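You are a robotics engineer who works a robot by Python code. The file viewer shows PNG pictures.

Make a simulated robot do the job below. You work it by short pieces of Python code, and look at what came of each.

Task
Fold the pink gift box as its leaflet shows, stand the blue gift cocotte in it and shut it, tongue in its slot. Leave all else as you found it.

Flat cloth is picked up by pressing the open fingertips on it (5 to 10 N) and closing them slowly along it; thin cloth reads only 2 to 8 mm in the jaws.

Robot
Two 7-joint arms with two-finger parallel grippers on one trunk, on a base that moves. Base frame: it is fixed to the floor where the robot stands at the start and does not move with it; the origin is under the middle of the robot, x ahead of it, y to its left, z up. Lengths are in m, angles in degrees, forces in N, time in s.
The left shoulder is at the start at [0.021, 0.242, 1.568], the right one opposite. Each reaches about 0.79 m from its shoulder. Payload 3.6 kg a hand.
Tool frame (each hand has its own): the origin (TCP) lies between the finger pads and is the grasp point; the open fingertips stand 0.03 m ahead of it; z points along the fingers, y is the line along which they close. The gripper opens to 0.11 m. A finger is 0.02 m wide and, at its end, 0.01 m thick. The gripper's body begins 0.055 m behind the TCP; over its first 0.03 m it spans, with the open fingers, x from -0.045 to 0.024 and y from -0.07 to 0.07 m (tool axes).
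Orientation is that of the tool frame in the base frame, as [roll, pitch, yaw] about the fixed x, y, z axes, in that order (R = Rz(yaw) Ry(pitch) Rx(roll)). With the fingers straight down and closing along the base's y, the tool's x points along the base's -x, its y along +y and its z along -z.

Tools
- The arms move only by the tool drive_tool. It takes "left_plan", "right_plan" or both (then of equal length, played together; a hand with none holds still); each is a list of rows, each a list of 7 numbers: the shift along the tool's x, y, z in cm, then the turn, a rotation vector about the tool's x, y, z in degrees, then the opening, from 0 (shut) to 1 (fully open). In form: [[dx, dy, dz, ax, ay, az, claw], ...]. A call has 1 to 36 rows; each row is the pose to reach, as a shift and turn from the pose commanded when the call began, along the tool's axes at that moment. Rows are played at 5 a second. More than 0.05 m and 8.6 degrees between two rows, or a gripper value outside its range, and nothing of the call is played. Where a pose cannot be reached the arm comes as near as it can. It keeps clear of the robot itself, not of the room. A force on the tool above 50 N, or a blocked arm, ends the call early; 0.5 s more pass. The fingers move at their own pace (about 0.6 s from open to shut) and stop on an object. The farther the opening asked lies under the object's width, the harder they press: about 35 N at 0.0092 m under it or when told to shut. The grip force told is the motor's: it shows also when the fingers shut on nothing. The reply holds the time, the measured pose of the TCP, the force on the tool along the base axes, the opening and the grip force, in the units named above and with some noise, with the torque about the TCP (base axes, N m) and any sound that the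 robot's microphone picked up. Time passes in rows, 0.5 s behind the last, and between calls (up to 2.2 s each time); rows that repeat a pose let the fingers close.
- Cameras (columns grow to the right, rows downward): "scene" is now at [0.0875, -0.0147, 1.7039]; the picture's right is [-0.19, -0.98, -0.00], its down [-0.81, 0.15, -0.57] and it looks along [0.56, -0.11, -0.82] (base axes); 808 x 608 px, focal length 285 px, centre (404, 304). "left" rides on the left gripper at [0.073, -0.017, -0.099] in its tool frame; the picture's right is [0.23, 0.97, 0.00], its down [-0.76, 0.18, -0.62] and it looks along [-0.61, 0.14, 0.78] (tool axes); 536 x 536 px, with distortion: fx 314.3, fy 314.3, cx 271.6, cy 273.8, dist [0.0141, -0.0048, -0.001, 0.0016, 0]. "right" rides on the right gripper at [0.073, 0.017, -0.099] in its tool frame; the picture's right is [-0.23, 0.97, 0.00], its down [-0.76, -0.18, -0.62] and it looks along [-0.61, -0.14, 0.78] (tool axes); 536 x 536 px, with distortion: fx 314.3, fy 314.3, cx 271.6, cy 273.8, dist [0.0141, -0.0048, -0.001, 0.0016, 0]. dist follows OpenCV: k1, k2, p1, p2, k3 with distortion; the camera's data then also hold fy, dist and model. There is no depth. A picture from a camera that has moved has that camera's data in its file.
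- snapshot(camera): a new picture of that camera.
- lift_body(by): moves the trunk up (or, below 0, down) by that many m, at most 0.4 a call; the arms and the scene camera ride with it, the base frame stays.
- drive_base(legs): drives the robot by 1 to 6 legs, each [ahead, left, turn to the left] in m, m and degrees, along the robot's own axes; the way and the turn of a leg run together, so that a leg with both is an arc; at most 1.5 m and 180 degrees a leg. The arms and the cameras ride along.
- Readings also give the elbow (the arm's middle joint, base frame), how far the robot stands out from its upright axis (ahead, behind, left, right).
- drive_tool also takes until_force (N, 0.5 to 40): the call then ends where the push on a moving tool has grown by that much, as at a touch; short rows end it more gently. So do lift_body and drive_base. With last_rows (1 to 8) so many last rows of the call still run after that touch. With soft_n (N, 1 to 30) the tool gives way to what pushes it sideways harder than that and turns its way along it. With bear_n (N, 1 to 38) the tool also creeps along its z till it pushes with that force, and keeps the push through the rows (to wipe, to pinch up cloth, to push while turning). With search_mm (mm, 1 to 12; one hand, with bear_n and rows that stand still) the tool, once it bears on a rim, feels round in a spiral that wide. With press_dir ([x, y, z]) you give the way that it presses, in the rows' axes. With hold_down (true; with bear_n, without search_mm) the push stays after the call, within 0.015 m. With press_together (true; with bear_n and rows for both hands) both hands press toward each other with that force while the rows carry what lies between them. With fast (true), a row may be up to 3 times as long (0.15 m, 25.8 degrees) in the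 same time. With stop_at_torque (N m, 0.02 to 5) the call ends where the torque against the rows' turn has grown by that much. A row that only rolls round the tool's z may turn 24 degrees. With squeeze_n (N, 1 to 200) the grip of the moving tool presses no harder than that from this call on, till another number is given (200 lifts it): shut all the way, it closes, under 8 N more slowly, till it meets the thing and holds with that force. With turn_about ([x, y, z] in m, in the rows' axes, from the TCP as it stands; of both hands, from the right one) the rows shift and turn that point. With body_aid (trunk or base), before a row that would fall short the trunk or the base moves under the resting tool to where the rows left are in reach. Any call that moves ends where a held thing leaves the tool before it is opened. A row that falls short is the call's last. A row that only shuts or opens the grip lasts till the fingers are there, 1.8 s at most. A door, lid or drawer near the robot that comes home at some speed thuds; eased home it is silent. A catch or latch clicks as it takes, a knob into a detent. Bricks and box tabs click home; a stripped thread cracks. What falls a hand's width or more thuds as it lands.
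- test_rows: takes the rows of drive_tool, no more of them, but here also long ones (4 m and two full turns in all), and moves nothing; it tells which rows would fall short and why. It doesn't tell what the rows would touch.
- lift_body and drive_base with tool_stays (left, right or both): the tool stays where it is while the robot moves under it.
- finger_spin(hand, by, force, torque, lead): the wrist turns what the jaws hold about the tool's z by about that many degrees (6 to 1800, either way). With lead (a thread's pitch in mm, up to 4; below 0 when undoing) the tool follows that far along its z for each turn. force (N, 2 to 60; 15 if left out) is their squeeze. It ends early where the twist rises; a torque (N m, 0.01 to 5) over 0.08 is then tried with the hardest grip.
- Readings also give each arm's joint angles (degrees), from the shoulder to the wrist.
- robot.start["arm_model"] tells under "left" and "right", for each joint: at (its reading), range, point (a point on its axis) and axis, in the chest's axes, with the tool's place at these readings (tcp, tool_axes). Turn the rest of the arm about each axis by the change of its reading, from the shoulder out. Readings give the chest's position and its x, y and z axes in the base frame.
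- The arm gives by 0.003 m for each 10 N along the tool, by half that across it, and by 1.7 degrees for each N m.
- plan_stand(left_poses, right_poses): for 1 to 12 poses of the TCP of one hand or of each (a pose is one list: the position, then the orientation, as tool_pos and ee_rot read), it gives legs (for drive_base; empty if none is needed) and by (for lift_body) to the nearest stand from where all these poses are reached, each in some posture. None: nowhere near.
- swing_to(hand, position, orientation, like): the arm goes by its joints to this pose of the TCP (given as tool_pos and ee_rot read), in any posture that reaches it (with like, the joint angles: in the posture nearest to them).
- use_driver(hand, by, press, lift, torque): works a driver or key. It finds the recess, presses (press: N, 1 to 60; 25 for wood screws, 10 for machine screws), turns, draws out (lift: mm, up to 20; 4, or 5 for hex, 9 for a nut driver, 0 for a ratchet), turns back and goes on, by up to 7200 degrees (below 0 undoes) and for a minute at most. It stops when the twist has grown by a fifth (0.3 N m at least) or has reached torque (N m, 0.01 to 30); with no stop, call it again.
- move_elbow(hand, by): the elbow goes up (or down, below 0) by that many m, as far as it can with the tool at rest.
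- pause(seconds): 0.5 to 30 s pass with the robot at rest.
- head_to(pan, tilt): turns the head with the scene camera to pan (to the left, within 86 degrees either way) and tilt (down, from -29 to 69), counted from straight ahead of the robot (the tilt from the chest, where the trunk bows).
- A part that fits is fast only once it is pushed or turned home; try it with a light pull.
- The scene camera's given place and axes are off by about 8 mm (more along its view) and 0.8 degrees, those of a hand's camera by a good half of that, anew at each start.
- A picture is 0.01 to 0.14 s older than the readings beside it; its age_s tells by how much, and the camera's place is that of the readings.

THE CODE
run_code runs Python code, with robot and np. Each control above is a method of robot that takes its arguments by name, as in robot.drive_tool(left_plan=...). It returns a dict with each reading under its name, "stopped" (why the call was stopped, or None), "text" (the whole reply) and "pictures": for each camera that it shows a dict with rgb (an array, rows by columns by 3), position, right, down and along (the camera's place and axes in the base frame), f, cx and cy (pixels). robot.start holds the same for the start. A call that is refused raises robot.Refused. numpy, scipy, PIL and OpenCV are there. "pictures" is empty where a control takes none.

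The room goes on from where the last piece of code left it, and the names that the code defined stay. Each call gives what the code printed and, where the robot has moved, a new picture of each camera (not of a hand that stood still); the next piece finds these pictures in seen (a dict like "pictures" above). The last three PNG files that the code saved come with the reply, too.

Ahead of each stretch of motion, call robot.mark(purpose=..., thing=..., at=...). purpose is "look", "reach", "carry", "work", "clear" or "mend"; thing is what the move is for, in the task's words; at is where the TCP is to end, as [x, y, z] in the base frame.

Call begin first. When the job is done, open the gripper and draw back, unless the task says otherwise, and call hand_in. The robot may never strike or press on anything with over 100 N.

Request:
begin()

```text
The code runs in /workdir/runs/start0.
time: 0.0
left_tool_pos: [0.3484, 0.0092, 1.0978]
left_ee_rot: [-179.9, -0.1, 179.9]
left_ft_force: [0.2, 0.7, -0.2]
left_moment: [-0.01, 0.01, -0.03]
left_opening: 0.1099
left_finger_force: 0.0
left_joint angles: [15.5, -5.6, -39.2, 82.5, 47.0, -121.1, 81.5]
left_elbow: [0.1244, 0.1943, 1.2761]
right_tool_pos: [0.3708, -0.2967, 1.1038]
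right_ee_rot: [180.0, 0.0, -179.9]
right_ft_force: [0.1, -0.2, -0.2]
right_moment: [-0.01, 0.03, -0.01]
right_opening: 0.1098
right_finger_force: 0.1
right_joint angles: [34.0, 49.9, -64.3, 95.3, 79.8, -87.8, 68.2]
right_elbow: [0.1563, -0.4642, 1.3916]
trunk travel left (down, up): [-0.681, 0.082]
robot x, y, heading: [0.0021, 0.001, 0.2]
stands out: [0.427, 0.327, 0.301, 0.539]
chest position: [0.0006, 0.0001, 1.5668]
chest axes: [[1.0, 0.0, -0.002], [0.0, 1.0, 0.0002], [0.002, -0.0002, 1.0]]
head pan, tilt: [-10.8, 55.5]
at 0 s; pictures: scene, right, left
```

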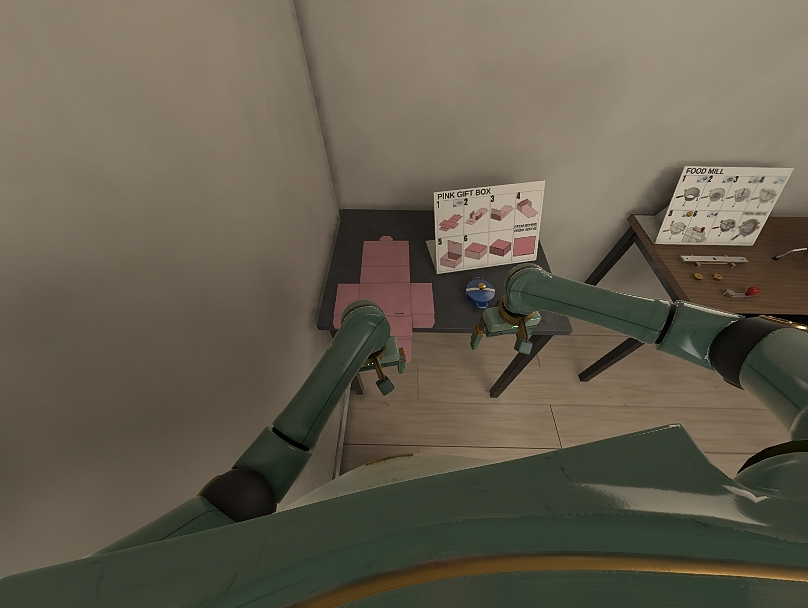

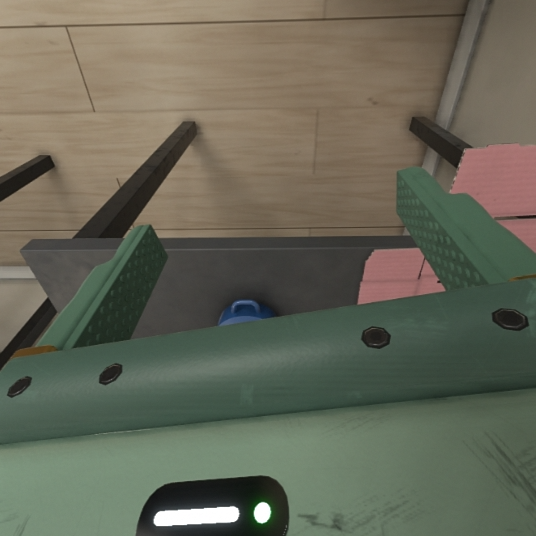

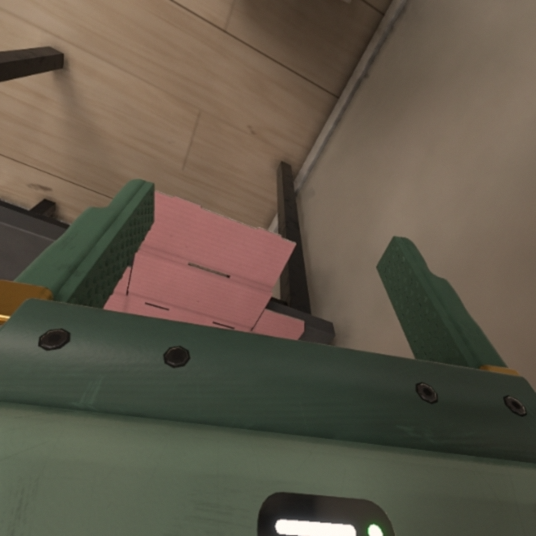

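```python
from PIL import Image
import cv2
print(robot.start.keys())
P=robot.start['pictures']
for k,v in P.items():
    print(k,{a:(b if a!='rgb' else b.shape) for a,b in v.items()})
def crop(pic,x0,y0,x1,y1,s,name):
    im=pic['rgb'] if isinstance(pic,dict) else pic
    c=Image.fromarray(im[y0:y1,x0:x1].astype(np.uint8)).resize(((x1-x0)*s,(y1-y0)*s),Image.LANCZOS)
    c.save(name)
crop(P['scene'],420,170,560,285,9,'a.png')
crop(P['scene'],310,200,510,400,6,'b.png')
print(robot.start['arm_model'])
```

```text
dict_keys(['stopped', 'text', 'time', 'left_tool_pos', 'left_ee_rot', 'left_ft_force', 'left_moment', 'left_opening', 'left_finger_force', 'left_joint angles', 'left_elbow', 'right_tool_pos', 'right_ee_rot', 'right_ft_force', 'right_moment', 'right_opening', 'right_finger_force', 'right_joint angles', 'right_elbow', 'trunk travel left (down, up)', 'robot x, y, heading', 'stands out', 'chest position', 'chest axes', 'head pan, tilt', 'pictures', 'arm_model'])
scene {'position': array([ 0.0875, -0.0147,  1.7039]), 'right': array([-1.866e-01, -9.824e-01, -1.000e-04]), 'down': array([-0.8101,  0.1539, -0.5657]), 'along': array([ 0.5558, -0.1055, -0.8246]), 'f': 284.9, 'cx': 404.0, 'cy': 304.0, 'age_s': 0.052, 'rgb': (608, 808, 3)}
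right {'position': array([ 0.2981, -0.2807,  1.2034]), 'right': array([ 2.263e-01,  9.741e-01, -1.000e-04]), 'down': array([ 0.7614, -0.177 ,  0.6237]), 'along': array([ 0.6074, -0.1412, -0.7817]), 'f': 314.3, 'cx': 271.6, 'cy': 273.8, 'fy': 314.3, 'dist': array([ 0.0141, -0.0048, -0.001 ,  0.0016,  0.    ]), 'model': 'radial', 'age_s': 0.028, 'rgb': (536, 536, 3)}
left {'position': array([ 0.2749, -0.008 ,  1.195 ]), 'right': array([-2.263e-01,  9.741e-01, -1.000e-04]), 'down': array([0.7613, 0.177 , 0.6237]), 'along': array([ 0.6075,  0.1411, -0.7817]), 'f': 314.3, 'cx': 271.6, 'cy': 273.8, 'fy': 314.3, 'dist': array([ 0.0141, -0.0048, -0.001 ,  0.0016,  0.    ]), 'model': 'radial', 'age_s': 0.035, 'rgb': (536, 536, 3)}
{'left': {'at': [15.49, -5.62, -39.17, 82.46, 47.03, -121.14, 81.52], 'range': [[-66.0, 170.0], [-23.0, 147.0], [-147.0, 147.0], [2.0, 144.0], [-164.0, 164.0], [-164.0, 164.0], [-172.0, 172.0]], 'point': [[0.0195, 0.1739, 0.0002], [0.0195, 0.242, 0.0002], [0.0444, 0.2328, -0.0895], [0.1239, 0.193, -0.2912], [0.1987, 0.134, -0.3071], [0.3474, 0.0094, -0.2799], [0.3475, 0.0094, -0.3349]], 'axis': [[0.0, -1.0, 0.0002], [0.9636, 0.0, 0.2674], [-0.2661, 0.0981, 0.9589], [-0.6289, -0.7716, -0.0956], [-0.7591, 0.636, -0.1388], [-0.8573, -0.1279, 0.4987], [-0.0017, -0.0001, 1.0]], 'slides': [False, False, False, False, False, False, False], 'tcp': [0.3477, 0.0095, -0.4699], 'tool_axes': [[-1.0, -0.0002, -0.0017], [-0.0002, 1.0, 0.0001], [0.0017, 0.0001, -1.0]]}, 'right': {'at': [34.02, 49.9, -64.34, 95.34, 79.75, -87.79, 68.2], 'range': [[-66.0, 170.0], [-23.0, 147.0], [-147.0, 147.0], [2.0, 144.0], [-164.0, 164.0], [-164.0, 164.0], [-172.0, 172.0]], 'point': [[0.0195, -0.1734, 0.0003], [0.0195, -0.2415, 0.0003], [0.0533, -0.3131, -0.0497], [0.1537, -0.4632, -0.1758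], [0.2315, -0.424, -0.2178], [0.3701, -0.2969, -0.2723], [0.3702, -0.2969, -0.3273]], 'axis': [[0.0, -1.0, 0.0002], [-0.8287, -0.0001, -0.5597], [0.3605, -0.765, -0.5337], [0.5616, -0.2788, 0.779], [0.708, 0.6492, -0.278], [0.8055, -0.3213, -0.4979], [0.0024, -0.0009, -1.0]], 'slides': [False, False, False, False, False, False, False], 'tcp': [0.3706, -0.297, -0.4623], 'tool_axes': [[-1.0, -0.001, -0.0024], [-0.001, 1.0, -0.0009], [0.0024, -0.0009, -1.0]]}}
at 0 s; pictures: a.png, b.png
```

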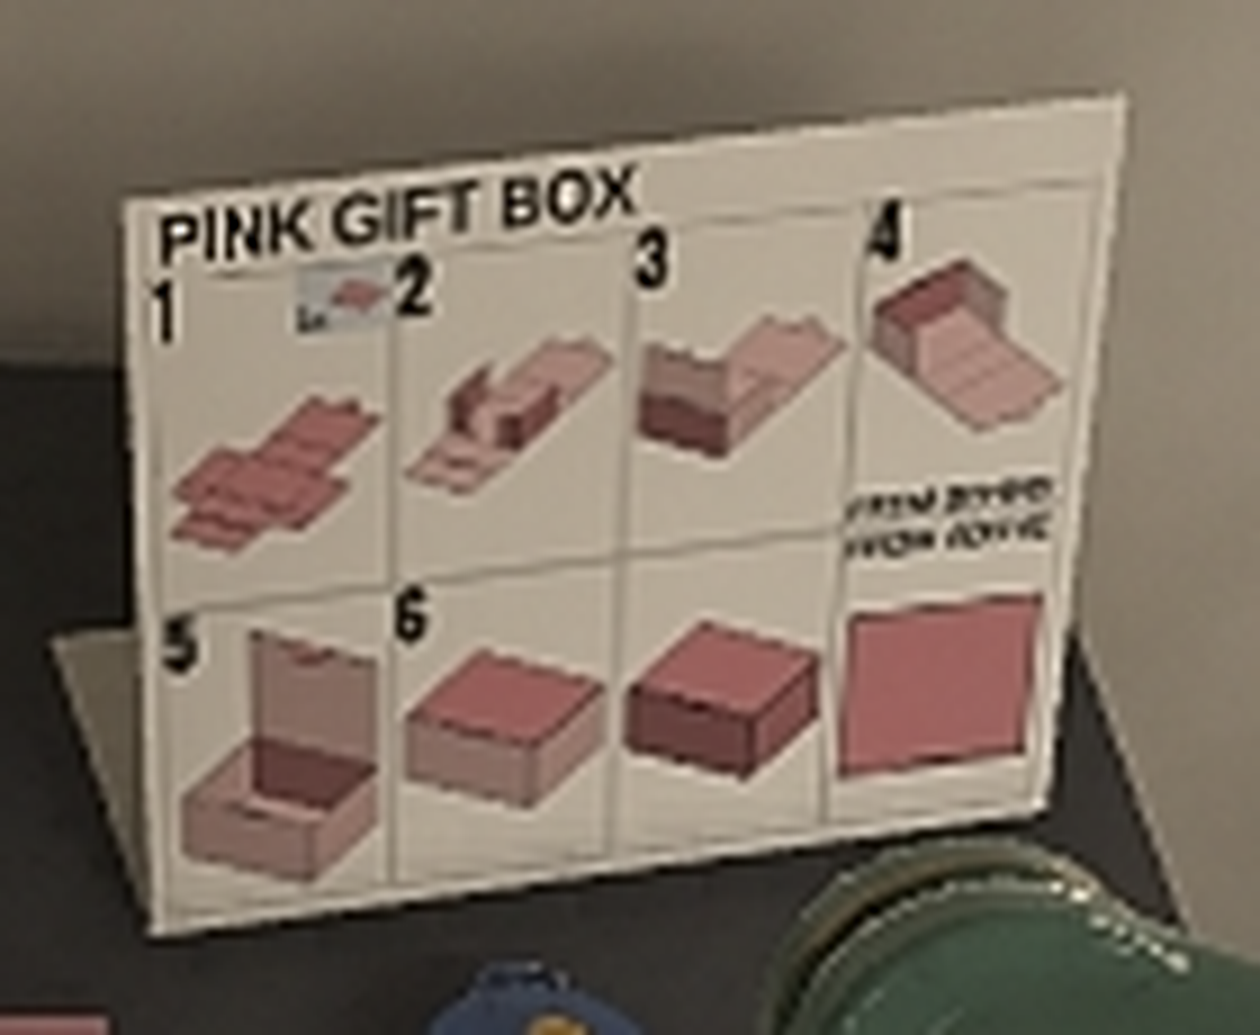

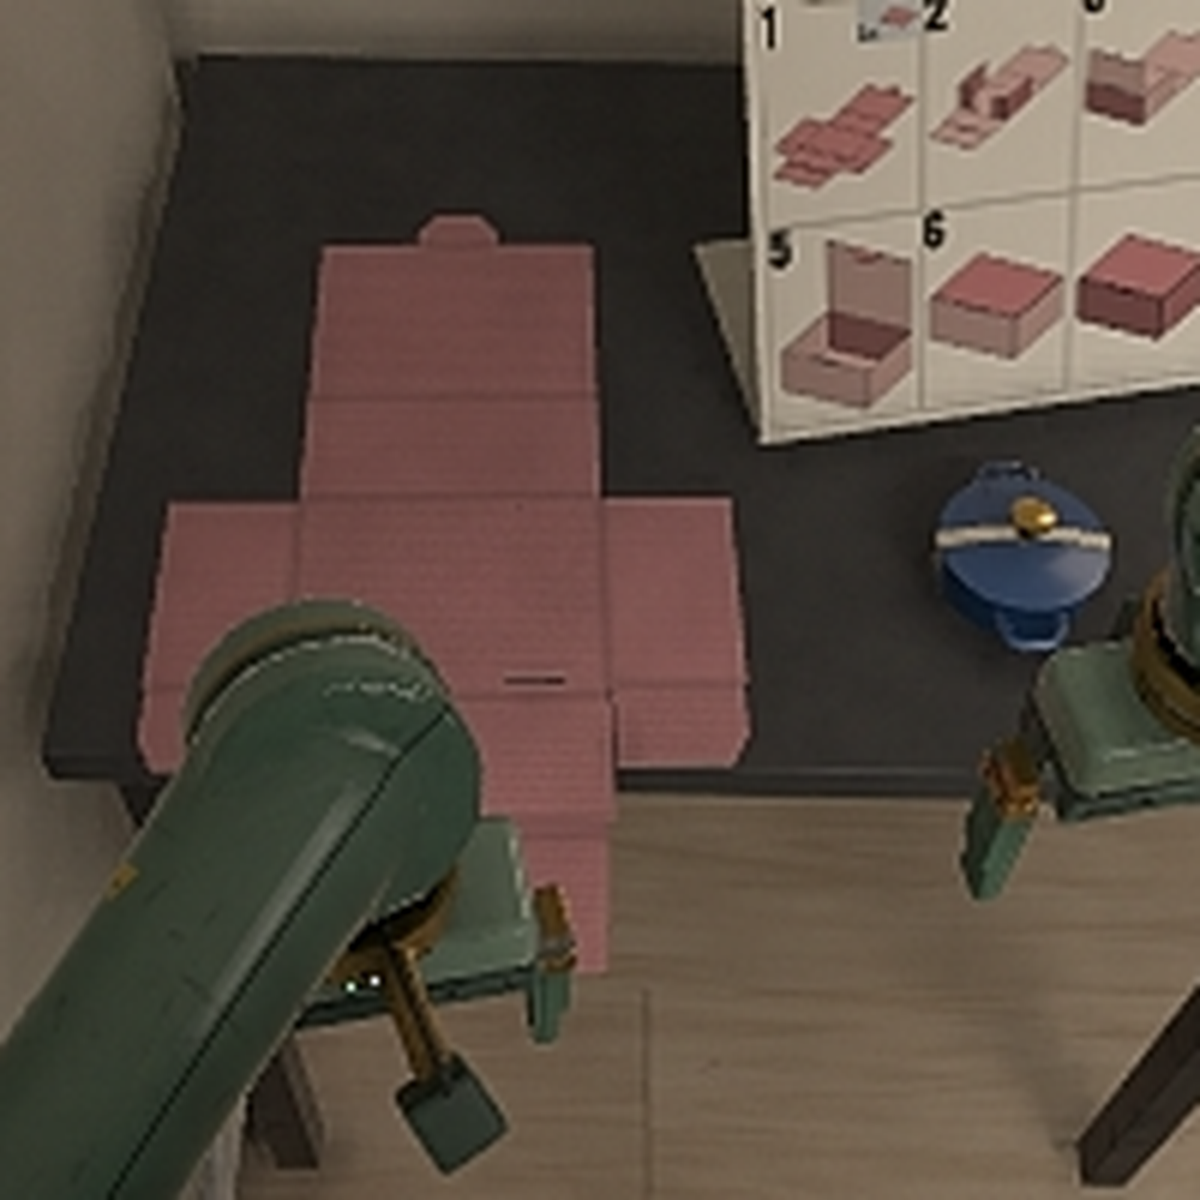

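```python
from scipy.spatial.transform import Rotation as Rot
def ray(pic,u,v):
    fx=pic['f']; fy=pic.get('fy',fx)
    if 'dist' in pic:
        K=np.array([[fx,0,pic['cx']],[0,fy,pic['cy']],[0,0,1]])
        p=cv2.undistortPoints(np.array([[[u,v]]],float),K,np.array(pic['dist']))[0,0]
        x,y=p
    else:
        x=(u-pic['cx'])/fx; y=(v-pic['cy'])/fy
    d=x*np.array(pic['right'])+y*np.array(pic['down'])+np.array(pic['along'])
    return np.array(pic['position']),d/np.linalg.norm(d)
def onz(pic,u,v,z):
    o,d=ray(pic,u,v); return o+d*(z-o[2])/d[2]
def proj(pic,p):
    p=np.atleast_2d(np.array(p,float))-pic['position']
    z=p@pic['along']; x=p@pic['right']/z; y=p@pic['down']/z
    if 'dist' in pic:
        k1,k2,p1,p2,k3=pic['dist']; r2=x*x+y*y; r=1+k1*r2+k2*r2*r2
        x,y=x*r+2*p1*x*y+p2*(r2+2*x*x), y*r+p1*(r2+2*y*y)+2*p2*x*y
    return np.stack([x*pic['f']+pic['cx'],y*pic.get('fy',pic['f'])+pic['cy']],-1).squeeze()
def tri(obs):
    A=np.zeros((3,3));b=np.zeros(3);rs=[ray(*o) for o in obs]
    for o,d in rs:
        M=np.eye(3)-np.outer(d,d);A+=M;b+=M@o
    p=np.linalg.solve(A,b)
    return p,[round(float(np.linalg.norm(np.cross(p-o,d))),4) for o,d in rs]
def snap(cam,n=1):
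    ps=[]
    for i in range(n):
        r=robot.snapshot(camera=cam); ps.append(r['pictures'][cam])
    p=dict(ps[-1]); p['rgb']=np.mean([q['rgb'].astype(float) for q in ps],0).round().astype(np.uint8)
    return p
S0=snap('scene',6);L0=snap('left',3);R0=snap('right',3)
np.set_printoptions(precision=4,suppress=True,linewidth=160)
crop(L0,90,170,350,360,5,'a.png')
crop(R0,340,120,536,320,5,'b.png')
crop(S0,420,170,560,285,9,'c.png')
```

```text
at 0 s; pictures: a.png, b.png, c.png
```

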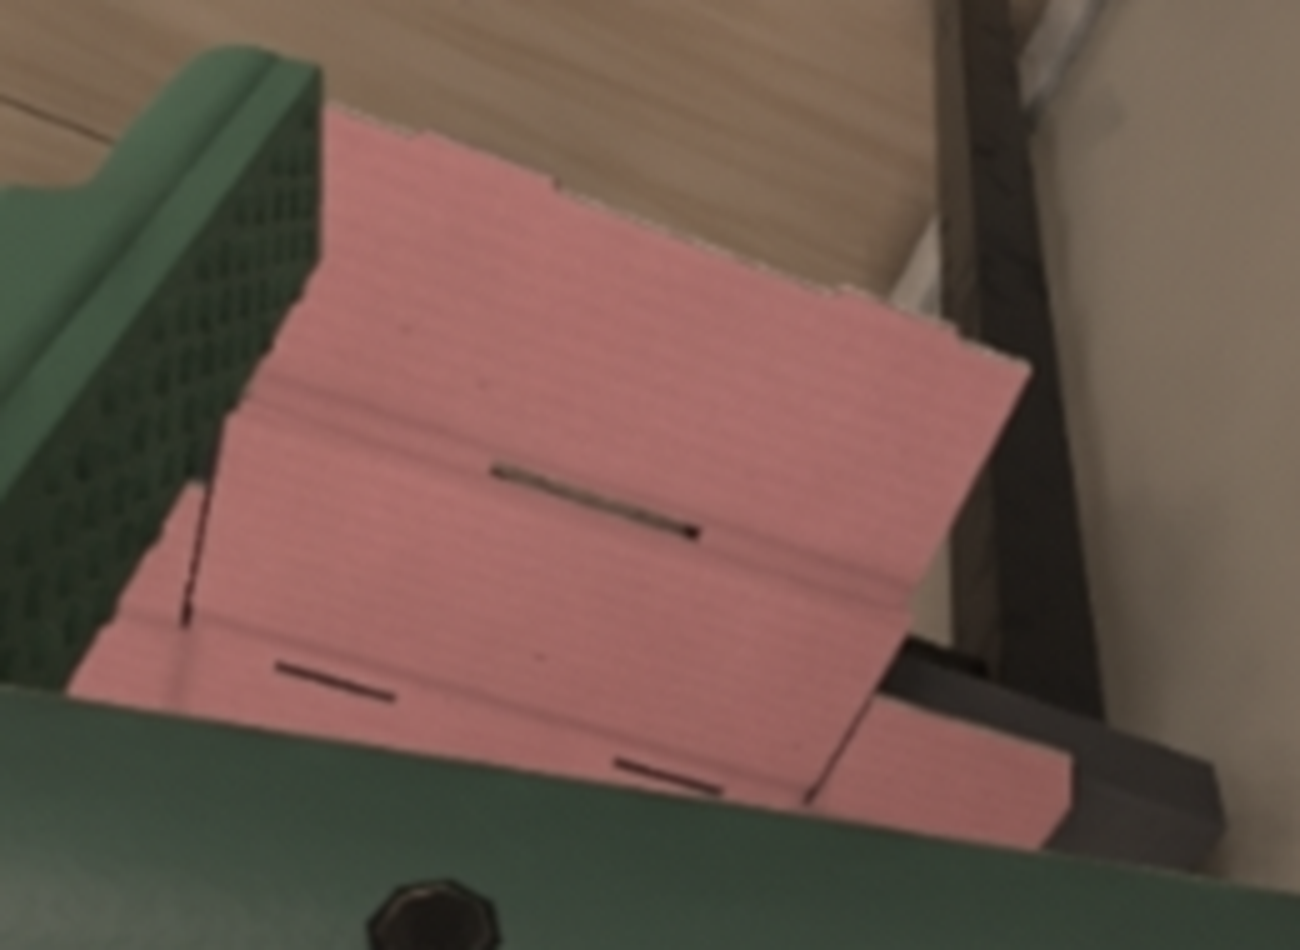

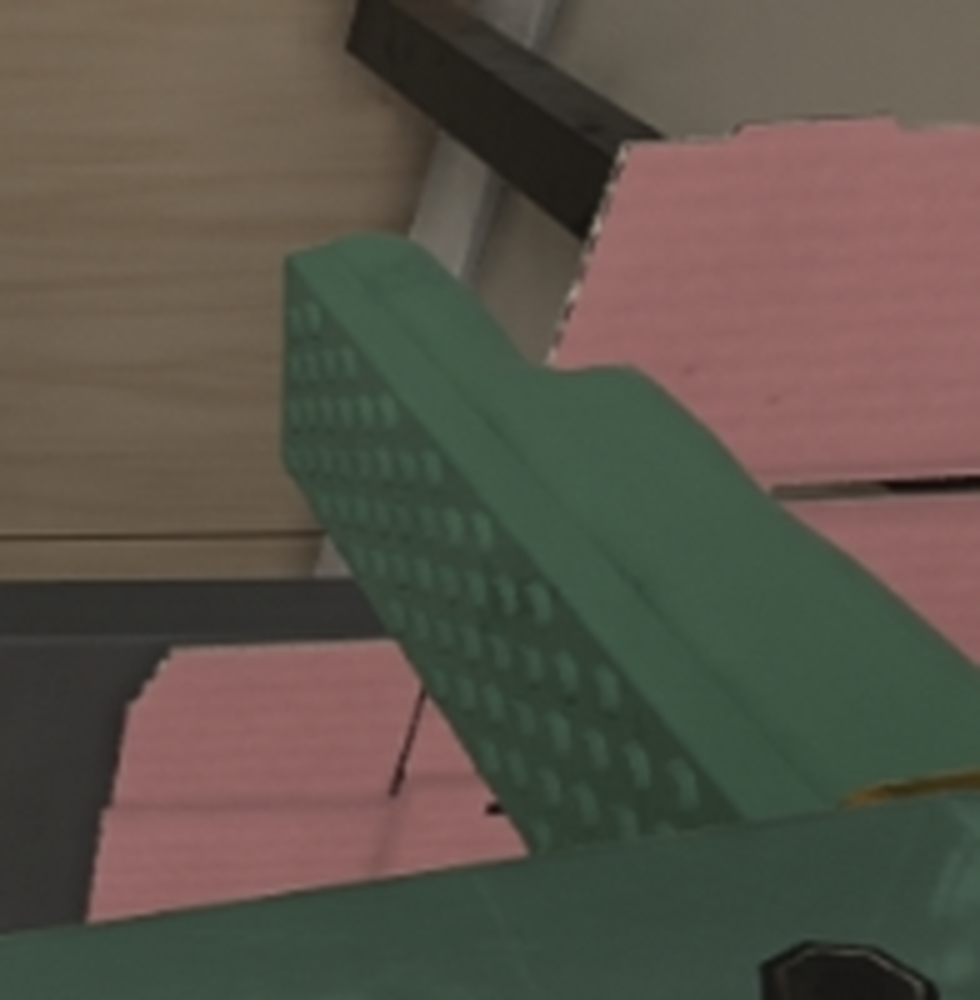

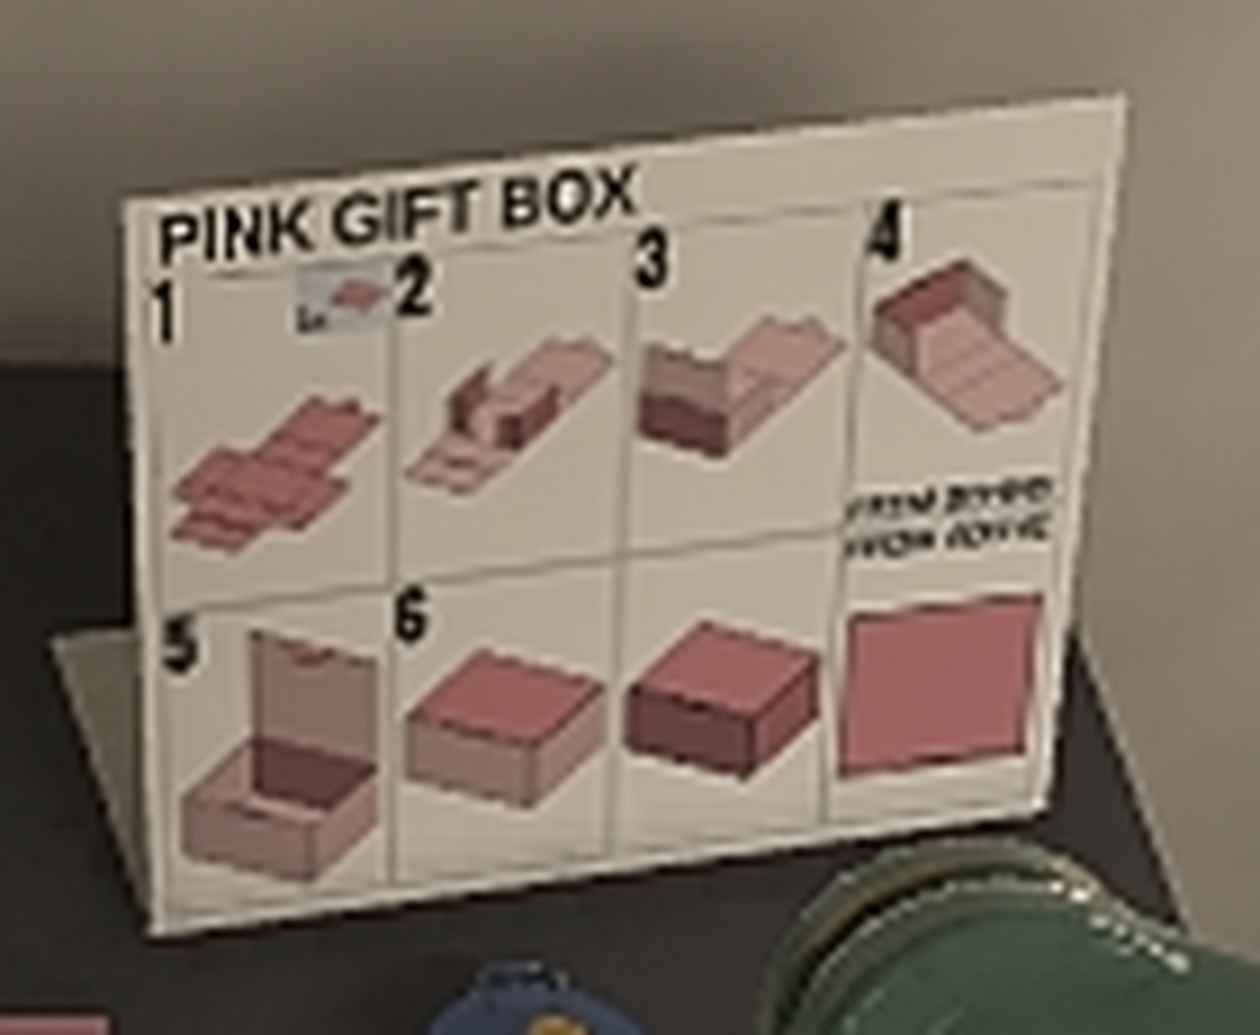

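```python
print(tri([(S0,412,316.7),(L0,127.2,295.6),(R0,418.8,279.4)]))
print(tri([(L0,127.2,295.6),(R0,418.8,279.4)]))
print(tri([(S0,411.2,362),(R0,464.8,148.6)]))
print(tri([(S0,404.3,313.5),(L0,145.4,303),(R0,437.4,281.6)]))
print(tri([(L0,145.4,303),(R0,437.4,281.6)]))
print('table corner FL',tri([(S0,317.2,326.5),(L0,90+1226/5,170+828/5)]))
print('table corner FR',tri([(S0,572,332),(R0,20,250)]))
crop(S0,440,260,600,380,8,'a.png')
crop(R0,190,270,310,350,8,'b.png')
```

```text
(array([ 0.608 , -0.1414,  0.866 ]), [0.0115, 0.0064, 0.0079])
(array([ 0.6235, -0.1421,  0.8583]), [0.0, 0.0])
(array([ 0.4428, -0.1046,  0.8544]), [0.0058, 0.0058])
(array([ 0.6226, -0.1168,  0.8638]), [0.0073, 0.0039, 0.0053])
(array([ 0.6328, -0.1166,  0.8587]), [0.0003, 0.0003])
table corner FL (array([0.6146, 0.1768, 0.8757]), [0.0063, 0.0063])
table corner FR (array([ 0.4494, -0.6654,  0.8499]), [0.0061, 0.0061])
at 0 s; pictures: a.png, b.png
```

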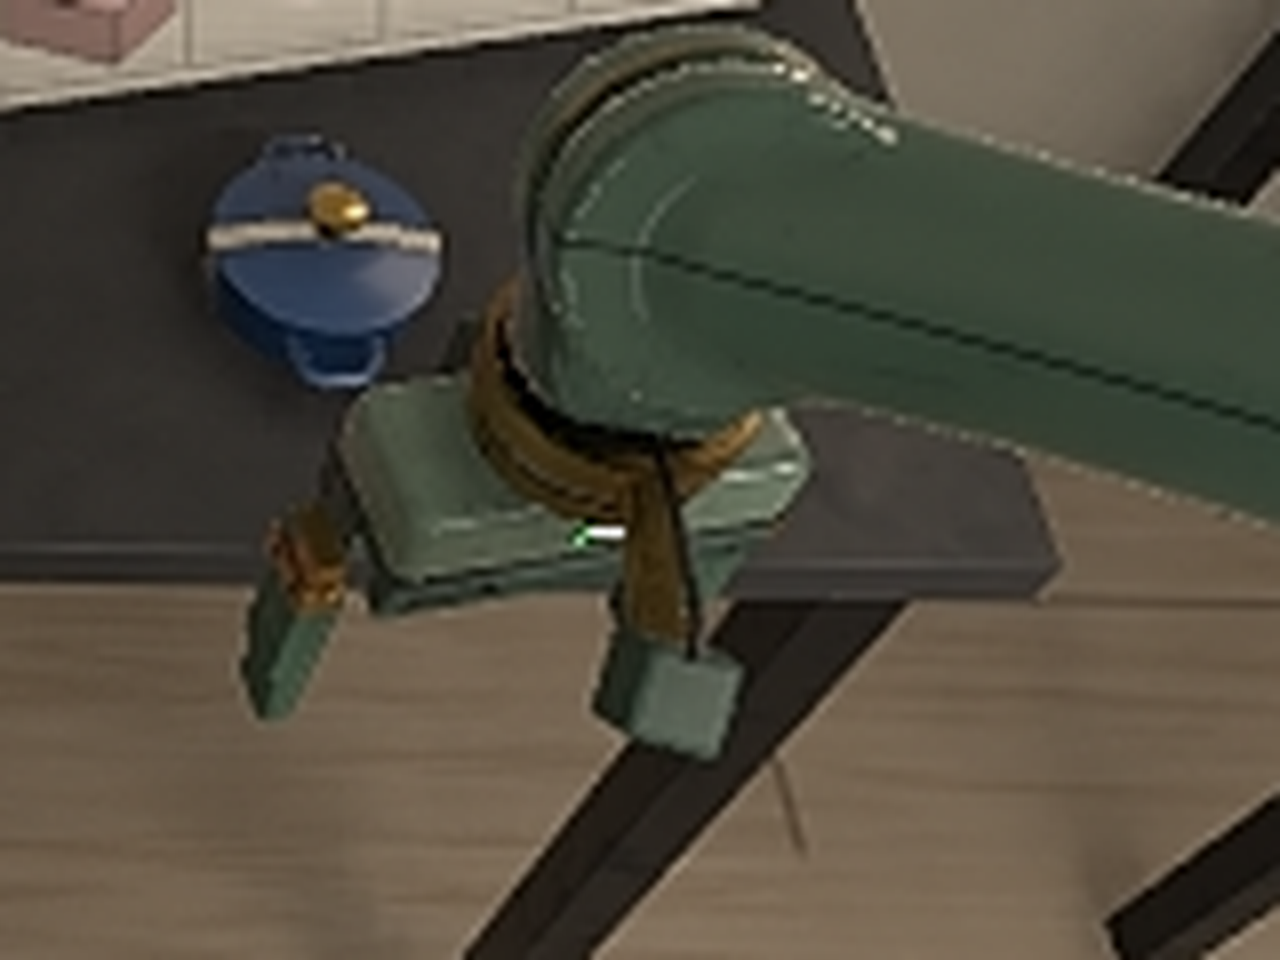

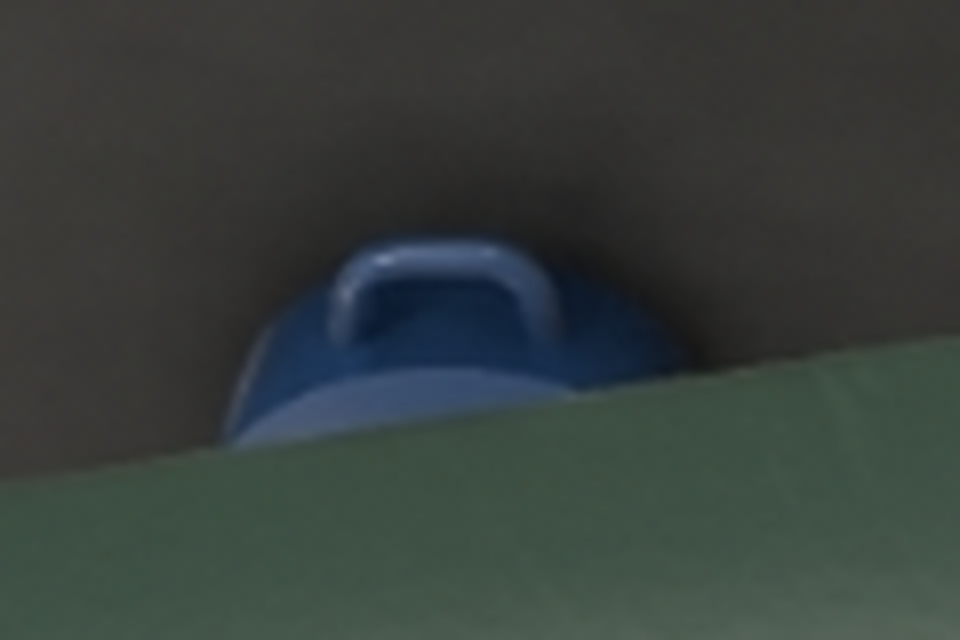

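```python
def ortho(pic,z,c,ang,xr,yr,res,name=None,grid=0.05):
    # view: up = local +x, left = local +y
    a=np.radians(ang);ex=np.array([np.cos(a),np.sin(a),0]);ey=np.array([-np.sin(a),np.cos(a),0])
    xs=np.arange(xr[1],xr[0],-res);ys=np.arange(yr[1],yr[0],-res)
    X,Y=np.meshgrid(xs,ys,indexing='ij')
    pts=np.array([c[0],c[1],z])+X[...,None]*ex+Y[...,None]*ey
    uv=proj(pic,pts.reshape(-1,3)).reshape(X.shape+(2,)).astype(np.float32)-0.5
    im=cv2.remap(pic['rgb'],uv[...,0],uv[...,1],cv2.INTER_CUBIC)
    im=np.clip(im.astype(float)*1.3,0,255).astype(np.uint8)
    if grid:
        for x in np.arange(np.ceil(xr[0]/grid)*grid,xr[1],grid):
            r=int(round((xr[1]-x)/res));cv2.line(im,(0,r),(12,r),(255,255,0),1);cv2.putText(im,'%.2f'%x,(14,r+4),0,0.4,(255,255,0))
            for y in np.arange(np.ceil(yr[0]/grid)*grid,yr[1],grid):
                cc=int(round((yr[1]-y)/res));cv2.drawMarker(im,(cc,r),(0,255,255),cv2.MARKER_CROSS,5)
        for y in np.arange(np.ceil(yr[0]/grid)*grid,yr[1],grid):
            cc=int(round((yr[1]-y)/res));cv2.putText(im,'%.2f'%y,(cc-15,14),0,0.4,(255,255,0))
    if name: Image.fromarray(im).save(name)
    return im
Z=0.860
sp=lambda x,y:(310+x/6,200+y/6)
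for n,(x,y) in dict(lidL=(322,246),lidR=(594,246),tongL=(436,214),tongR=(480,214),backtopL=(309,397),backtopR=(599,396),flBL=(300,498),flBR=(603,497),sideBL=(168,502),sideBR=(732,498),flFR=(612,698),rimR=(615,818),innR=(607,972),tabFL=(44,760),tabBL=(195,57),leafFL=(762,445),leafBL=(695,245)).items():
    print(n,onz(S0,*sp(x,y),Z))
lp=lambda x,y:(90+x/5,170+y/5)
for n,(x,y) in dict(flFR=(186,628),flFL=(806,803),innL=(1032,366),slotR=(491,469),slotL=(701,535),s1=(277,665),s2=(396,698),s3=(615,762),s4=(722,793),earL=(878,695),earL2=(1072,757),earL3=(1072,805),tab=(1226,828)).items():
    print('L',n,onz(L0,*lp(x,y),Z))
c0=[0.64,-0.05]
ortho(S0,Z,c0,-11,(-0.25,0.55),(-0.65,0.3),0.0008,'a.png')
ortho(L0,Z,c0,-11,(-0.22,0.08),(-0.2,0.25),0.0004,'b.png')
ortho(R0,Z,c0,-11,(-0.22,0.08),(-0.2,0.25),0.0004,'c.png');
```

```text
lidL [ 1.006  -0.0152  0.86  ]
lidR [ 0.9702 -0.2038  0.86  ]
tongL [ 1.0235 -0.099   0.86  ]
tongR [ 1.0176 -0.13    0.86  ]
backtopL [0.8658 0.0085 0.86  ]
backtopR [ 0.831  -0.1793  0.86  ]
flBL [0.782  0.0229 0.86  ]
flBR [ 0.7472 -0.165   0.86  ]
sideBL [0.7943 0.1049 0.86  ]
sideBR [ 0.7312 -0.2447  0.86  ]
flFR [ 0.5998 -0.1404  0.86  ]
rimR [ 0.5226 -0.1261  0.86  ]
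innR [ 0.4343 -0.1035  0.86  ]
tabFL [0.6194 0.1848 0.86  ]
tabBL [1.2333 0.0589 0.86  ]
leafFL [ 0.77   -0.2743  0.86  ]
leafBL [ 0.9579 -0.2741  0.86  ]
L flFR [ 0.6217 -0.1414  0.86  ]
L flFL [0.6554 0.047  0.86  ]
L innL [0.4799 0.0718 0.86  ]
L slotR [ 0.5438 -0.0594  0.86  ]
L slotL [ 0.5536 -0.0017  0.86  ]
L s1 [ 0.631  -0.1161  0.86  ]
L s2 [ 0.637  -0.0816  0.86  ]
L s3 [ 0.6501 -0.0145  0.86  ]
L s4 [0.6568 0.0202 0.86  ]
L earL [0.603 0.059 0.86 ]
L earL2 [0.6157 0.1233 0.86  ]
L earL3 [0.6371 0.1298 0.86  ]
L tab [0.6364 0.1814 0.86  ]
at 0 s; pictures: a.png, b.png, c.png
```

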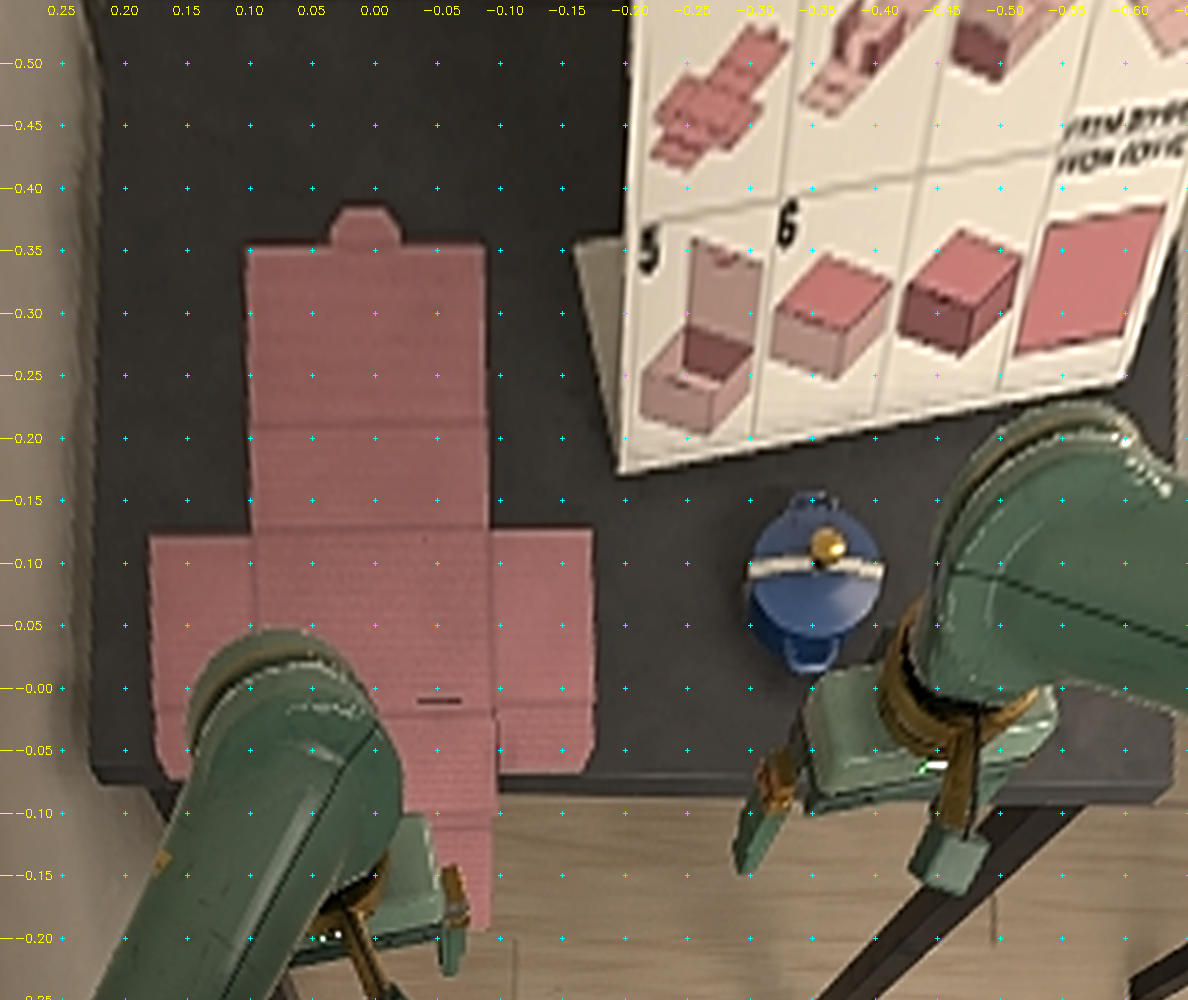

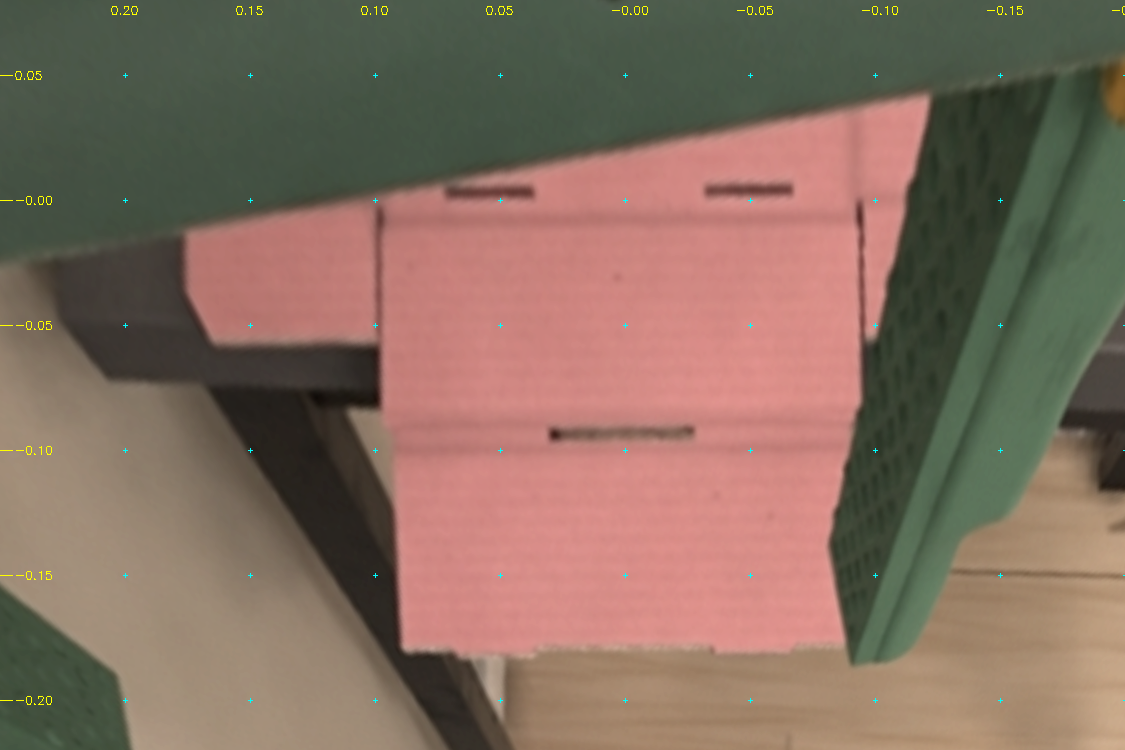

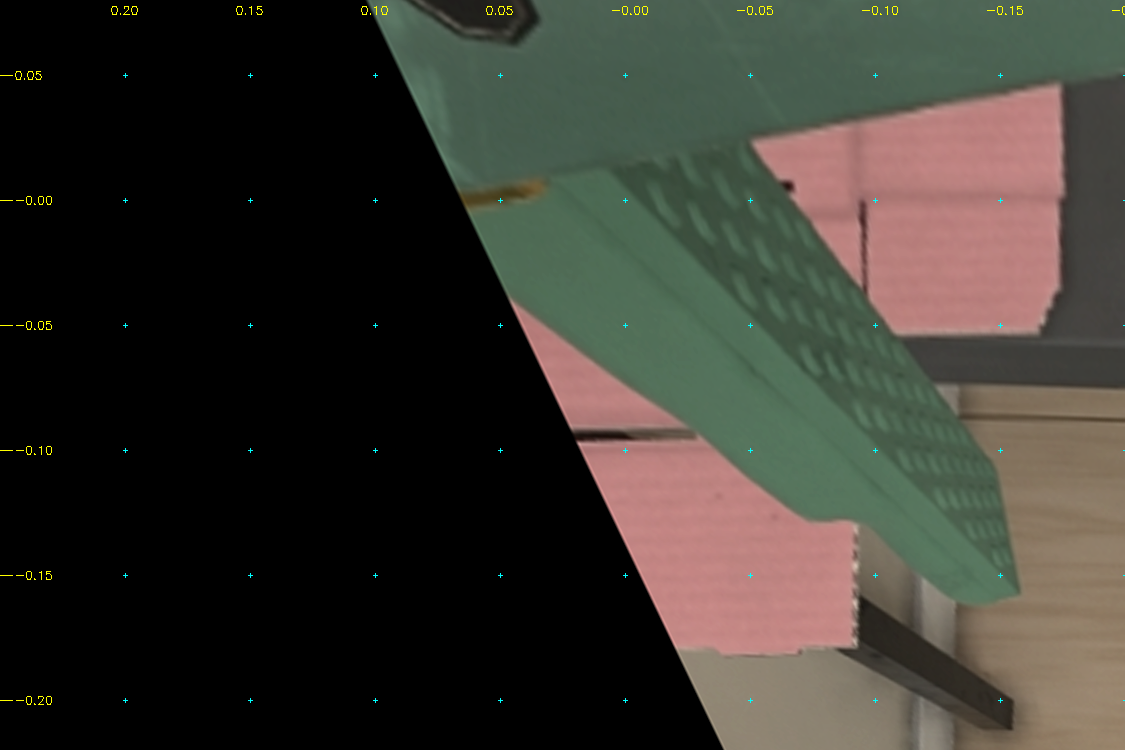

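```python
im=np.clip(S0['rgb'].astype(float)*1.6,0,255).astype(np.uint8)
crop(im,280,300,420,520,5,'a.png')
crop(L0,220,0,536,360,3,'b.png')
def loc(p,c=(0.634,-0.047),ang=-10.3):
    a=np.radians(ang);d=np.array(p[:2])-c
    return np.array([d[0]*np.cos(a)+d[1]*np.sin(a),-d[0]*np.sin(a)+d[1]*np.cos(a),p[2]])
for uv in [(349,395),(342,470)]: print('S',loc(onz(S0,*uv,0)))
for uv in [(393,0),(297,178)]: print('L',loc(onz(L0,*uv,0)))
for uv in [(470,0),(437,120)]: print('R',loc(onz(R0,*uv,0)))
print('robot',loc([0,0,0]),'shoulder',loc([0.021,0.242,1.568]))
r=robot.test_rows(right_plan=[[-10,10,10,0,0,0,1]]);print(r)
```

```text
S [-0.0284  0.2573  0.    ]
S [-0.415   0.2544  0.    ]
L [-0.5376  0.2731  0.    ]
L [0.0364 0.2534 0.    ]
R [-0.3045  0.2789  0.    ]
R [0.0107 0.2745 0.    ]
robot [-0.6322 -0.0671  0.    ] shoulder [-0.6548  0.1747  1.568 ]
{'stopped': None, 'text': 'every row is in reach', 'every row is in reach': '', 'pictures': {}}
at 0 s; pictures: scene, a.png, b.png
```

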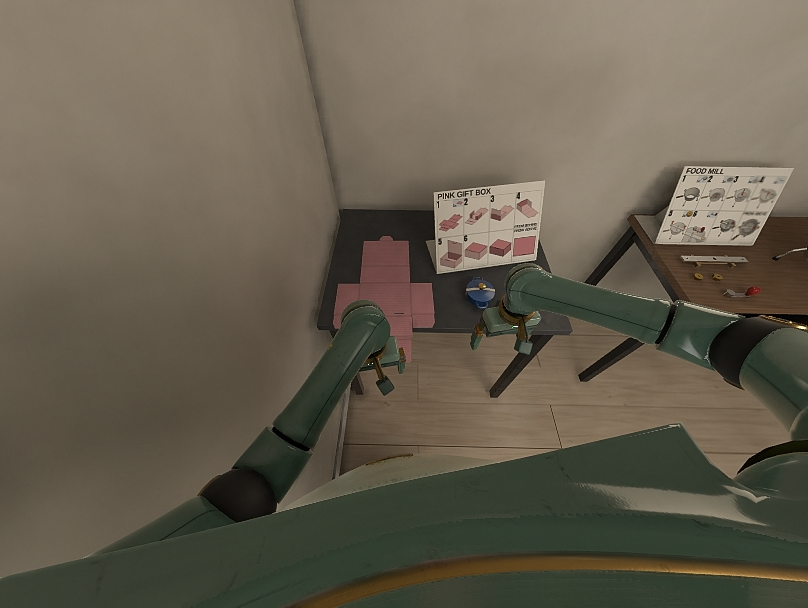

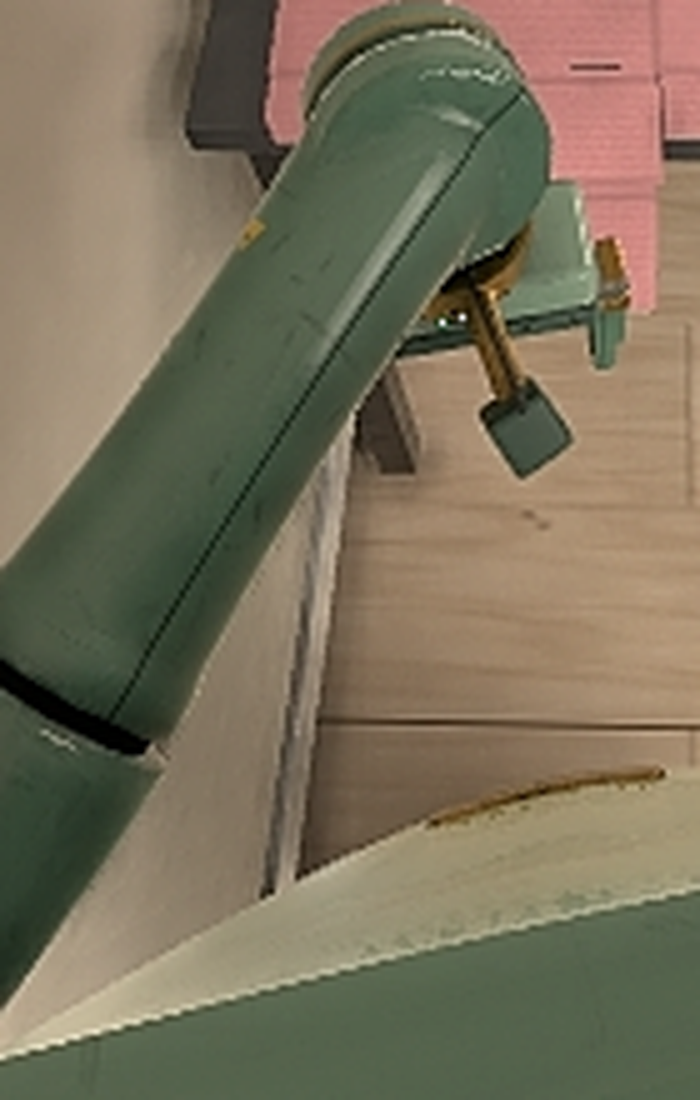

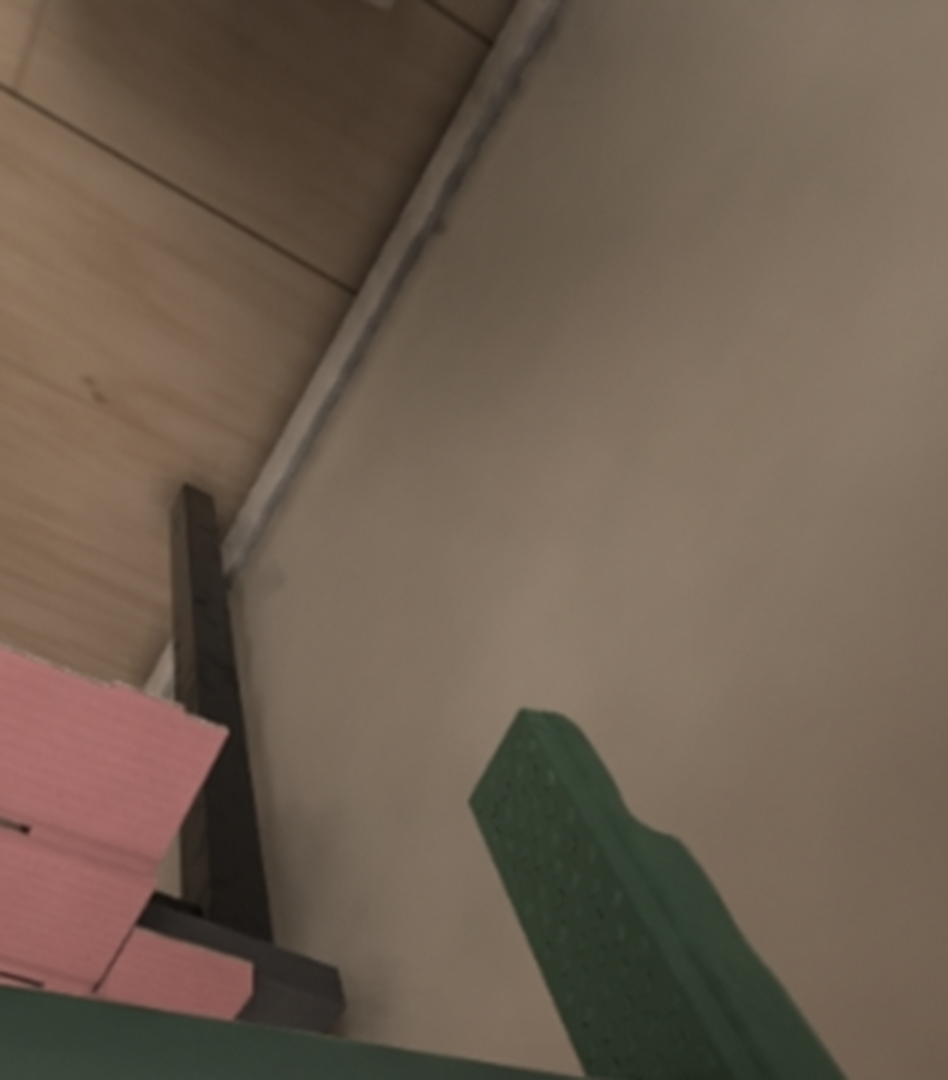

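```python
T0=np.array([0.634,-0.047,0.0]);TA=-10.3
RT=Rot.from_euler('z',TA,degrees=True).as_matrix()
def W(p): return T0+RT@np.array(p,float)      # table frame -> base
def Tl(p): return RT.T@(np.array(p,float)-T0)
ST=dict(robot.start)
def upd(r,show=True):
    ST.update({k:v for k,v in r.items() if k!='pictures'})
    if show: print(r['text'])
    return r
robot.mark(purpose='reach',thing='pink gift box',at=list(W([-0.093,-0.088,1.098])))
r=upd(robot.drive_base(legs=[[0.157,-0.276,19.5]]))
print(Tl(ST['robot x, y, heading'][:2]+[0]),Tl(ST['left_tool_pos']),Tl(ST['right_tool_pos']))
```

```text
time: 3.6
left_tool_pos: [0.5289, -0.123, 1.0975]
left_ee_rot: [179.9, -0.1, -160.0]
left_ft_force: [0.1, -0.5, 0.1]
left_moment: [-0.01, 0.01, 0.01]
left_opening: 0.1099
left_finger_force: 0.1
left_joint angles: [18.5, -2.3, -44.3, 82.6, 52.3, -120.4, 85.8]
left_elbow: [0.2638, -0.0056, 1.2792]
right_tool_pos: [0.6544, -0.403, 1.1034]
right_ee_rot: [-180.0, 0.0, -160.1]
right_ft_force: [0.4, 0.4, 0.1]
right_moment: [0.02, 0.01, 0.01]
right_opening: 0.1098
right_finger_force: 0.0
right_joint angles: [34.1, 49.9, -64.3, 95.5, 79.8, -87.9, 68.3]
right_elbow: [0.5066, -0.6301, 1.3915]
trunk travel left (down, up): [-0.68, 0.083]
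robot x, y, heading: [0.2035, -0.2495, 20.4]
stands out: [0.427, 0.316, 0.304, 0.54]
chest position: [0.2062, -0.2501, 1.567]
chest axes: [[0.9398, 0.3416, -0.0025], [-0.3416, 0.9398, 0.0008], [0.0026, 0.0001, 1.0]]
head pan, tilt: [-10.8, 55.5]
[-0.3874 -0.2762  0.    ] [-0.0898 -0.0936  1.0975] [ 0.0837 -0.3466  1.1034]
at 4 s; pictures: scene, right, left
```

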